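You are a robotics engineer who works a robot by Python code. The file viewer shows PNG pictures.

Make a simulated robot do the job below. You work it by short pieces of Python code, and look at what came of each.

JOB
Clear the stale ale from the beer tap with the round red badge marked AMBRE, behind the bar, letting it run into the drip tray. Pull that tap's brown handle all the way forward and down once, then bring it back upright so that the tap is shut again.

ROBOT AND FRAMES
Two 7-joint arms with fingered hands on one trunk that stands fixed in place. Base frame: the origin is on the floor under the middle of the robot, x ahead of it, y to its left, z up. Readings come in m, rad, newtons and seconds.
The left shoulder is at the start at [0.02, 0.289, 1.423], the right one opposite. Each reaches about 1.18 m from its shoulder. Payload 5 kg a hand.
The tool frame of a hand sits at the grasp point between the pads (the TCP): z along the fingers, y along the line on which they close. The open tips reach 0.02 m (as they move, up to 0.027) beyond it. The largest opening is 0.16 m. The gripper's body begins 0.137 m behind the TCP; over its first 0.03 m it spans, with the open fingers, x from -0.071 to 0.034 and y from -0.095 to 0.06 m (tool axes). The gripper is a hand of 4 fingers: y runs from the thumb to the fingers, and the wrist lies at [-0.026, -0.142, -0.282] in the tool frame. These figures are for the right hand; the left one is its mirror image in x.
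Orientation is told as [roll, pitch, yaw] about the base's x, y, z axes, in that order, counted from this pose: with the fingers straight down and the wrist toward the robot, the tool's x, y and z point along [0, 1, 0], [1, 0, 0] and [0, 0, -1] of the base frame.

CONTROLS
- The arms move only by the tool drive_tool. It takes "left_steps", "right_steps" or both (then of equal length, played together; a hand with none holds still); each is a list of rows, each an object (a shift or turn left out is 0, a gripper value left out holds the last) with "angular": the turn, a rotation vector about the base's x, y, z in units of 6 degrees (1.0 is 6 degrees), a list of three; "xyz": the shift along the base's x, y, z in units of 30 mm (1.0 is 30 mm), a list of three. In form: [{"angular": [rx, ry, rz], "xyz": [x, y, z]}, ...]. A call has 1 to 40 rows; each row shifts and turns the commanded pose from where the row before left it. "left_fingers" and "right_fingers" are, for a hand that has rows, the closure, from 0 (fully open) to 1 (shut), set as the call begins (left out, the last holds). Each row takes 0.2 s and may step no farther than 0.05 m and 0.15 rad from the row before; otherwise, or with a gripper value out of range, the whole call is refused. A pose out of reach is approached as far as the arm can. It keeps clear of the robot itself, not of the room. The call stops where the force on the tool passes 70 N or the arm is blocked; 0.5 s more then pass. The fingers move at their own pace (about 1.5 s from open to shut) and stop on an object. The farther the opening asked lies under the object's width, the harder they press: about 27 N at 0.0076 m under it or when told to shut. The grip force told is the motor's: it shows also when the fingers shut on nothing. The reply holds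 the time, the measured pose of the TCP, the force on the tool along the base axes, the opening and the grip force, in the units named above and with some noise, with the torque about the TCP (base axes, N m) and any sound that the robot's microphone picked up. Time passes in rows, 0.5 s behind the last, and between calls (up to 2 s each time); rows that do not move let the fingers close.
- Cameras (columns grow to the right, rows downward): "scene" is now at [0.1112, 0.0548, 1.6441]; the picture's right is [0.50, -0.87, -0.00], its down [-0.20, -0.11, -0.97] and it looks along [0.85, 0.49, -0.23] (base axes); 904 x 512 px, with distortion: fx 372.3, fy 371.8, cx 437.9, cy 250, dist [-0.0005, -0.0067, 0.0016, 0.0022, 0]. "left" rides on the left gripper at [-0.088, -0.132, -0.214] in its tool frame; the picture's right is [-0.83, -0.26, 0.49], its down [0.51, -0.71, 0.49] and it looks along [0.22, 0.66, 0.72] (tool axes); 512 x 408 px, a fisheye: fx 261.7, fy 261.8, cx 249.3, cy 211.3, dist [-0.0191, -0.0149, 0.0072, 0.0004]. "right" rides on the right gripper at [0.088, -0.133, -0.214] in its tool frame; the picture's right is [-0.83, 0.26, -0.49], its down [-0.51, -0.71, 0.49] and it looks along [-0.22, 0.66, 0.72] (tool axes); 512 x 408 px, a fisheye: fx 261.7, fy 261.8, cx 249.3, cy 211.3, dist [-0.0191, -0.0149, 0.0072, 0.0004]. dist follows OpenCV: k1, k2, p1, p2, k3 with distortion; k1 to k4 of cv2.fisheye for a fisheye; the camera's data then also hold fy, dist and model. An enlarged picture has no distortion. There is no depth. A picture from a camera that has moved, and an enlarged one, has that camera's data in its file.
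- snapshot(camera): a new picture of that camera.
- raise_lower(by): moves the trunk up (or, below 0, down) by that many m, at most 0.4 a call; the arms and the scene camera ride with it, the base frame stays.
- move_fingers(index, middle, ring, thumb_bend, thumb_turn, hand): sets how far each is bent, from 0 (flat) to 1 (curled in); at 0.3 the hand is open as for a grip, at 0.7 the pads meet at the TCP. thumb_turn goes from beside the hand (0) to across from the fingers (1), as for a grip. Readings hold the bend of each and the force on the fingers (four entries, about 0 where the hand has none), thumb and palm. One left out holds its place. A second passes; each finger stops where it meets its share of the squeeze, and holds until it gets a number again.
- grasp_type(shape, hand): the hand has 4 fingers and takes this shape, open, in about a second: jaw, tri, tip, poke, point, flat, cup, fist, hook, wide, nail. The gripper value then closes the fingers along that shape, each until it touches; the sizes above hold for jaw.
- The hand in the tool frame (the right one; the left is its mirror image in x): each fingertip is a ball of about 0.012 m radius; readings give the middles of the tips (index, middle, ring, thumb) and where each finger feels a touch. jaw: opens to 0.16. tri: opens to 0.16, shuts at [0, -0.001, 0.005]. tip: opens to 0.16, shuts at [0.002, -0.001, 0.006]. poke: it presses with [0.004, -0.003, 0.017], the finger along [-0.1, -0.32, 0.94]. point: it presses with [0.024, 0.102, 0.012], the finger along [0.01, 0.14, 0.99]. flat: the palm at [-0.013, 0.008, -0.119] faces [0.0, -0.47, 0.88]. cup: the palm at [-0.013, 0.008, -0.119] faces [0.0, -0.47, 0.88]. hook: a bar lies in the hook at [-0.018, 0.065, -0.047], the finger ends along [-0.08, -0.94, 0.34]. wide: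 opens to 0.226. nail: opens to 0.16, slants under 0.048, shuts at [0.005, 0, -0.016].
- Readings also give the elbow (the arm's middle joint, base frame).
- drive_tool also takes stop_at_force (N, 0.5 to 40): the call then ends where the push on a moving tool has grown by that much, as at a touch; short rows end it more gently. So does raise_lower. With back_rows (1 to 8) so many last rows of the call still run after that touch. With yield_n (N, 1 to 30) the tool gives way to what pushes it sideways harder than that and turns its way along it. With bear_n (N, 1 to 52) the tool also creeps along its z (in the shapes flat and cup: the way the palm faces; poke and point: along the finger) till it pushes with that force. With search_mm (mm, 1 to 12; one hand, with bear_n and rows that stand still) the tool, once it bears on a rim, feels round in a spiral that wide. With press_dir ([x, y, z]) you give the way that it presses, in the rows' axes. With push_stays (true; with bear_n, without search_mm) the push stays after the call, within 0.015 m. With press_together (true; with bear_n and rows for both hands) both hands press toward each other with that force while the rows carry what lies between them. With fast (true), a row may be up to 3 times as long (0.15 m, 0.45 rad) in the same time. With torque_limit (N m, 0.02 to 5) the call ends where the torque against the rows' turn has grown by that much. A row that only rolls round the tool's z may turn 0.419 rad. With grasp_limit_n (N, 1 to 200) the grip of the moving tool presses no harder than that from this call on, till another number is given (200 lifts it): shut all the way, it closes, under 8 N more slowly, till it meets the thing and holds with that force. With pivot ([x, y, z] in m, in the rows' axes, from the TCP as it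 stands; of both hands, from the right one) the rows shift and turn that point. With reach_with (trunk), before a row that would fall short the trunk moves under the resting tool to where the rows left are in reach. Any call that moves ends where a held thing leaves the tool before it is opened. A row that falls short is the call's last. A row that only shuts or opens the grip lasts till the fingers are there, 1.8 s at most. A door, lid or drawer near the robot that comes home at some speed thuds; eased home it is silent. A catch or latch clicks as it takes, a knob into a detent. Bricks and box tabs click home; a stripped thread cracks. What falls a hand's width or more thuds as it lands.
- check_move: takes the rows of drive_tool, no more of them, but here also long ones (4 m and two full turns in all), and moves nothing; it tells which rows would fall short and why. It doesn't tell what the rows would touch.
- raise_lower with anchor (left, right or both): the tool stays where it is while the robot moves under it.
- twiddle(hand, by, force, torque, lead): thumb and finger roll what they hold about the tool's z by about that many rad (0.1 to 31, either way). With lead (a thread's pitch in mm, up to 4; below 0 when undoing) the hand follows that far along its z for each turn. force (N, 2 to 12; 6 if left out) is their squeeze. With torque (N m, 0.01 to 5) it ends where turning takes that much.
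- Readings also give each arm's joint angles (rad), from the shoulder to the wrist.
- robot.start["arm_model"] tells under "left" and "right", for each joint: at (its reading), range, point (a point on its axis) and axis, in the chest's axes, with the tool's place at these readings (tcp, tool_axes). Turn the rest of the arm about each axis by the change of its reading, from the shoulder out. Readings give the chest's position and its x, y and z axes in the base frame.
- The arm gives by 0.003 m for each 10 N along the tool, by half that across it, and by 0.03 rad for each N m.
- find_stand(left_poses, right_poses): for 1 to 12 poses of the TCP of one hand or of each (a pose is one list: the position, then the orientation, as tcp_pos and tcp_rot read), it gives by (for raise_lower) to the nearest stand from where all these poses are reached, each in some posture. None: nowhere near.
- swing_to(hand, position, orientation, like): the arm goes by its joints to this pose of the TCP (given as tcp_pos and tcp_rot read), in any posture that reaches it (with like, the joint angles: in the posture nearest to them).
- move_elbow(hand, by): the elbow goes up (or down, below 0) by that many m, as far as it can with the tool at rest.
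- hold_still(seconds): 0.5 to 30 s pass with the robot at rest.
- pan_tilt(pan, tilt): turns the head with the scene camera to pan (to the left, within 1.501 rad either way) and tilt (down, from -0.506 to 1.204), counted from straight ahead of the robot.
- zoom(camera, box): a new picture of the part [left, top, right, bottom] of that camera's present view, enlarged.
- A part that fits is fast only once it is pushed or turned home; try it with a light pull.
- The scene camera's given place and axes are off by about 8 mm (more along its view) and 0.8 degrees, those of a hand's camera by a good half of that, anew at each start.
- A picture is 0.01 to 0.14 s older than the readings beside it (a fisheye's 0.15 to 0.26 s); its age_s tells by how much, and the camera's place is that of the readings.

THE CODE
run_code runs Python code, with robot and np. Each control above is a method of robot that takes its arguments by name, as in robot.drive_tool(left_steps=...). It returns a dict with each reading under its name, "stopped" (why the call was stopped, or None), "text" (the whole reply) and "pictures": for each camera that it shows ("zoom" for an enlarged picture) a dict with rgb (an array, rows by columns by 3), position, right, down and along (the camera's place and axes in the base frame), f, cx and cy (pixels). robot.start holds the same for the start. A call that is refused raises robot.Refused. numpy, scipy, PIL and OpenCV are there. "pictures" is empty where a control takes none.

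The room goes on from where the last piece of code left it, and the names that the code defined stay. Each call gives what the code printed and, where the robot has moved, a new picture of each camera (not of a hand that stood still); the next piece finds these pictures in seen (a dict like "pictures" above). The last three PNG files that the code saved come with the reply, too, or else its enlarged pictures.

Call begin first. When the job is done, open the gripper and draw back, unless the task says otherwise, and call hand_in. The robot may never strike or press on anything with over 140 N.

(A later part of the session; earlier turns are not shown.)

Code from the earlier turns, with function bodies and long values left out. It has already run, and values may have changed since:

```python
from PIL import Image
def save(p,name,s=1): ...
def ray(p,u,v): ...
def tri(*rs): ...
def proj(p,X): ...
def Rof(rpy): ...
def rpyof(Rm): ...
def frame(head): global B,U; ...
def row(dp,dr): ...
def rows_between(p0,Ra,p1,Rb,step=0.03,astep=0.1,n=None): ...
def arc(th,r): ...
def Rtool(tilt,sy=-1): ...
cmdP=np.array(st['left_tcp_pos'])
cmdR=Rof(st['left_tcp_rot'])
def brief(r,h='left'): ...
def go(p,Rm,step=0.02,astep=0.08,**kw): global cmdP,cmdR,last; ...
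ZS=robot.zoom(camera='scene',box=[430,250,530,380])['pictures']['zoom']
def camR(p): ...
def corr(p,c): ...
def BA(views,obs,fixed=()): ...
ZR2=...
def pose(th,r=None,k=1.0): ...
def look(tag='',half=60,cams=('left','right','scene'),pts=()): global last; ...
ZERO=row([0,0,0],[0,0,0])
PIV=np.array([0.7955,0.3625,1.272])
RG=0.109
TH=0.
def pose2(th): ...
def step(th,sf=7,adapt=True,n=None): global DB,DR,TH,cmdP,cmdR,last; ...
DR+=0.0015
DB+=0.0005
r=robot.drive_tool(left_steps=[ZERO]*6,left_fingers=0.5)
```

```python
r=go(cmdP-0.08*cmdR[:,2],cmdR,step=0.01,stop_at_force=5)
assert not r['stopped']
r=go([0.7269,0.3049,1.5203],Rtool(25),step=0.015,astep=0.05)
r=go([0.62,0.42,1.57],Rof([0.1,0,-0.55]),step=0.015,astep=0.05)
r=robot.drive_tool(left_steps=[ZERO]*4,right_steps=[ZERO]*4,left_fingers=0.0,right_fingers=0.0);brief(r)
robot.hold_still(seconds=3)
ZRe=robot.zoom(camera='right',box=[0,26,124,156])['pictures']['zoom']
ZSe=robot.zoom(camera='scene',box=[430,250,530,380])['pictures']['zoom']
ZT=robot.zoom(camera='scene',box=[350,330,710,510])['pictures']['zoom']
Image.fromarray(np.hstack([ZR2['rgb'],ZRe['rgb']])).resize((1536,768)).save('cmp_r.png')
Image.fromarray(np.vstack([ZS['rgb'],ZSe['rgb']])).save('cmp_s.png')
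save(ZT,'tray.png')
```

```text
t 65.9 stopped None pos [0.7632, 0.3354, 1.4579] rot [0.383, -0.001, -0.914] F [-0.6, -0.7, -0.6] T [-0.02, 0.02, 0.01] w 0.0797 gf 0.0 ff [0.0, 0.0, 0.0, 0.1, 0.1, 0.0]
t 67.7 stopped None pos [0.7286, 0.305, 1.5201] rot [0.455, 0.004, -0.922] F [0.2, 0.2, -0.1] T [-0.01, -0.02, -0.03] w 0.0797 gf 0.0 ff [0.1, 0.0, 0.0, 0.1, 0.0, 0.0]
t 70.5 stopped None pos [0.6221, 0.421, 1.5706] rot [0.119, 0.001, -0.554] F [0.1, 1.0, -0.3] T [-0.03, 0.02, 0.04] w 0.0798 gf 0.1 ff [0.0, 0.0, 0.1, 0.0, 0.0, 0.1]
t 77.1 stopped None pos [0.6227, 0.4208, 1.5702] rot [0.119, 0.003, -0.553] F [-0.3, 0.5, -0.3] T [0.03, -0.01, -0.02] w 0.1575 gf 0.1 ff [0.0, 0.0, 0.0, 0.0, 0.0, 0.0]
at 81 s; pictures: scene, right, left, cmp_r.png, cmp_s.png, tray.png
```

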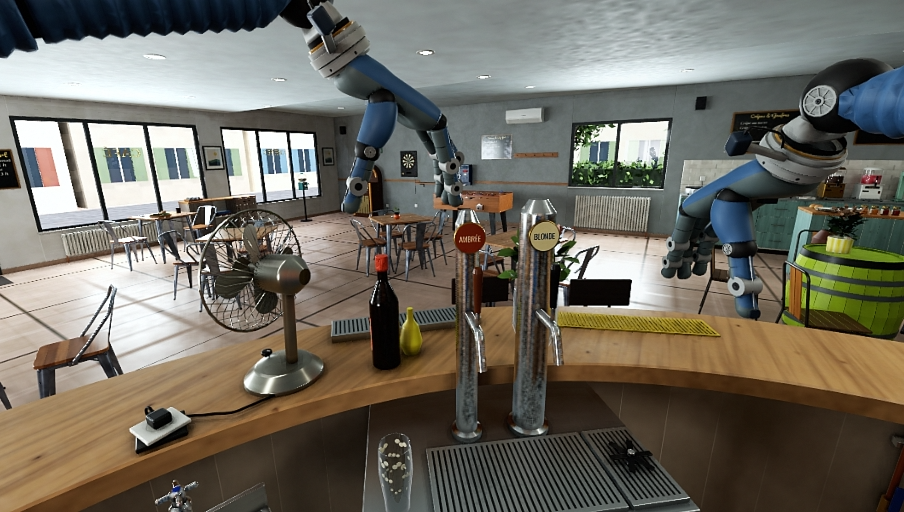

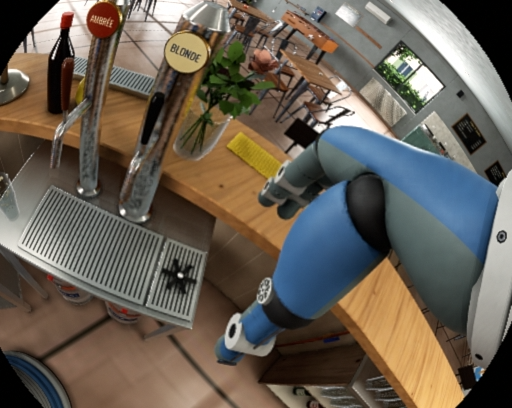

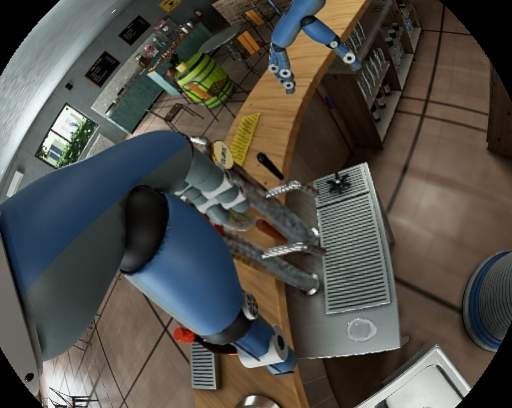

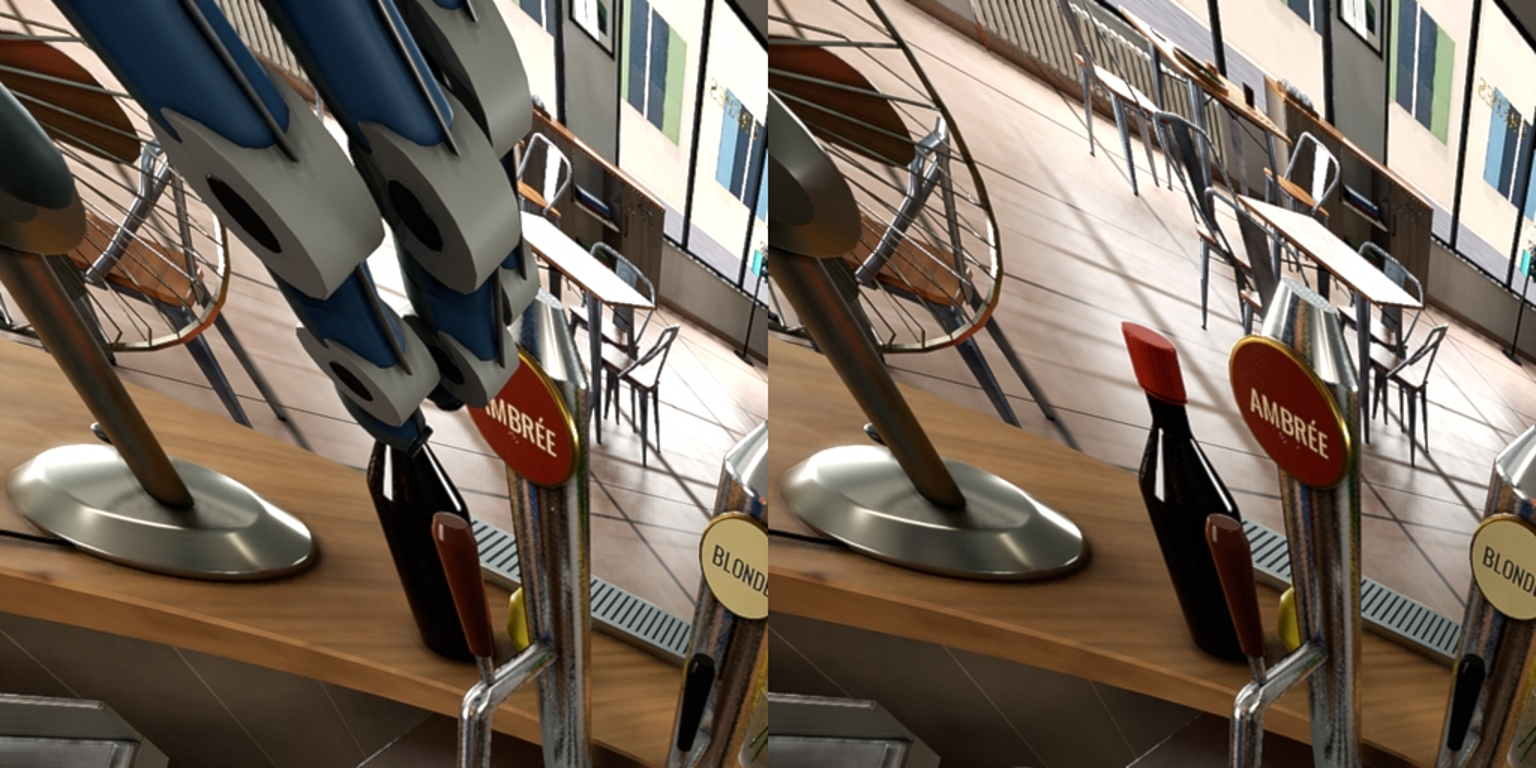

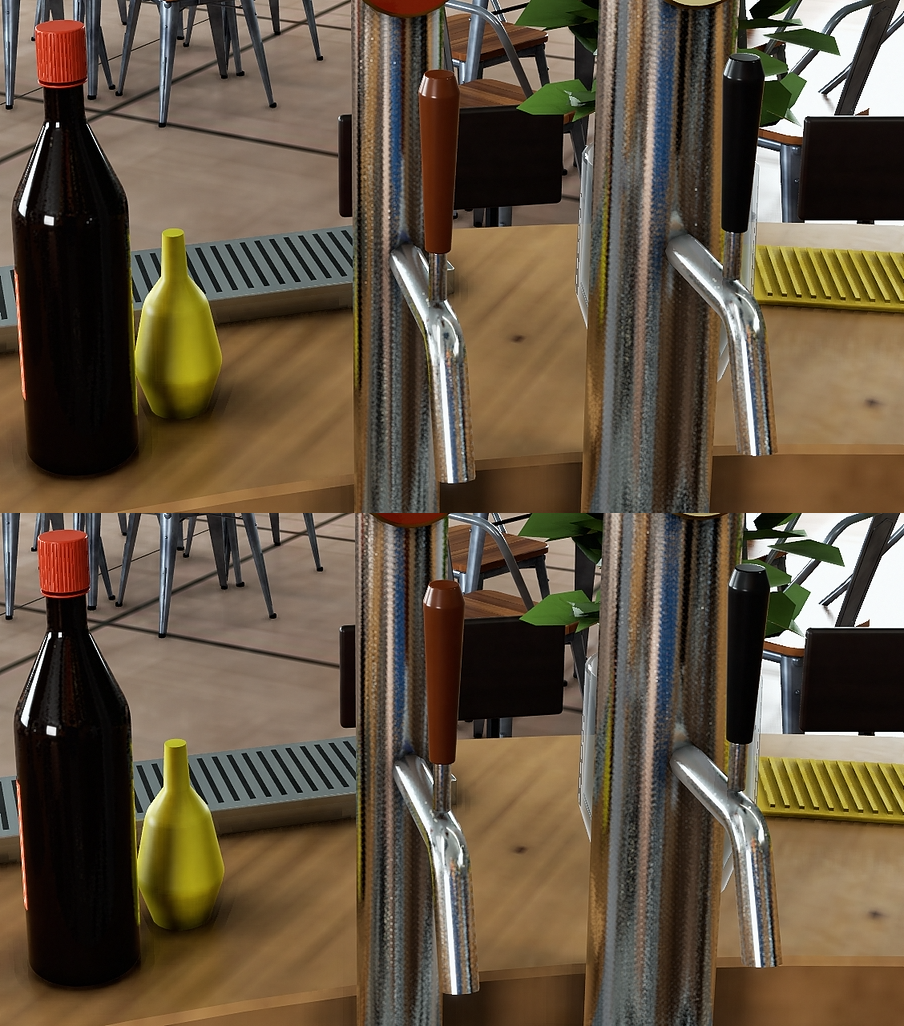

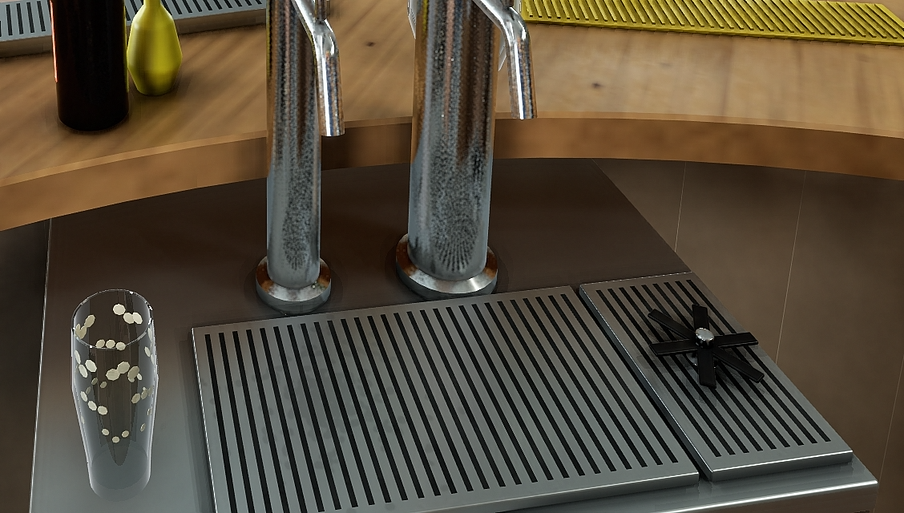

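Request:
hand_in()

```text
Handed in.
```

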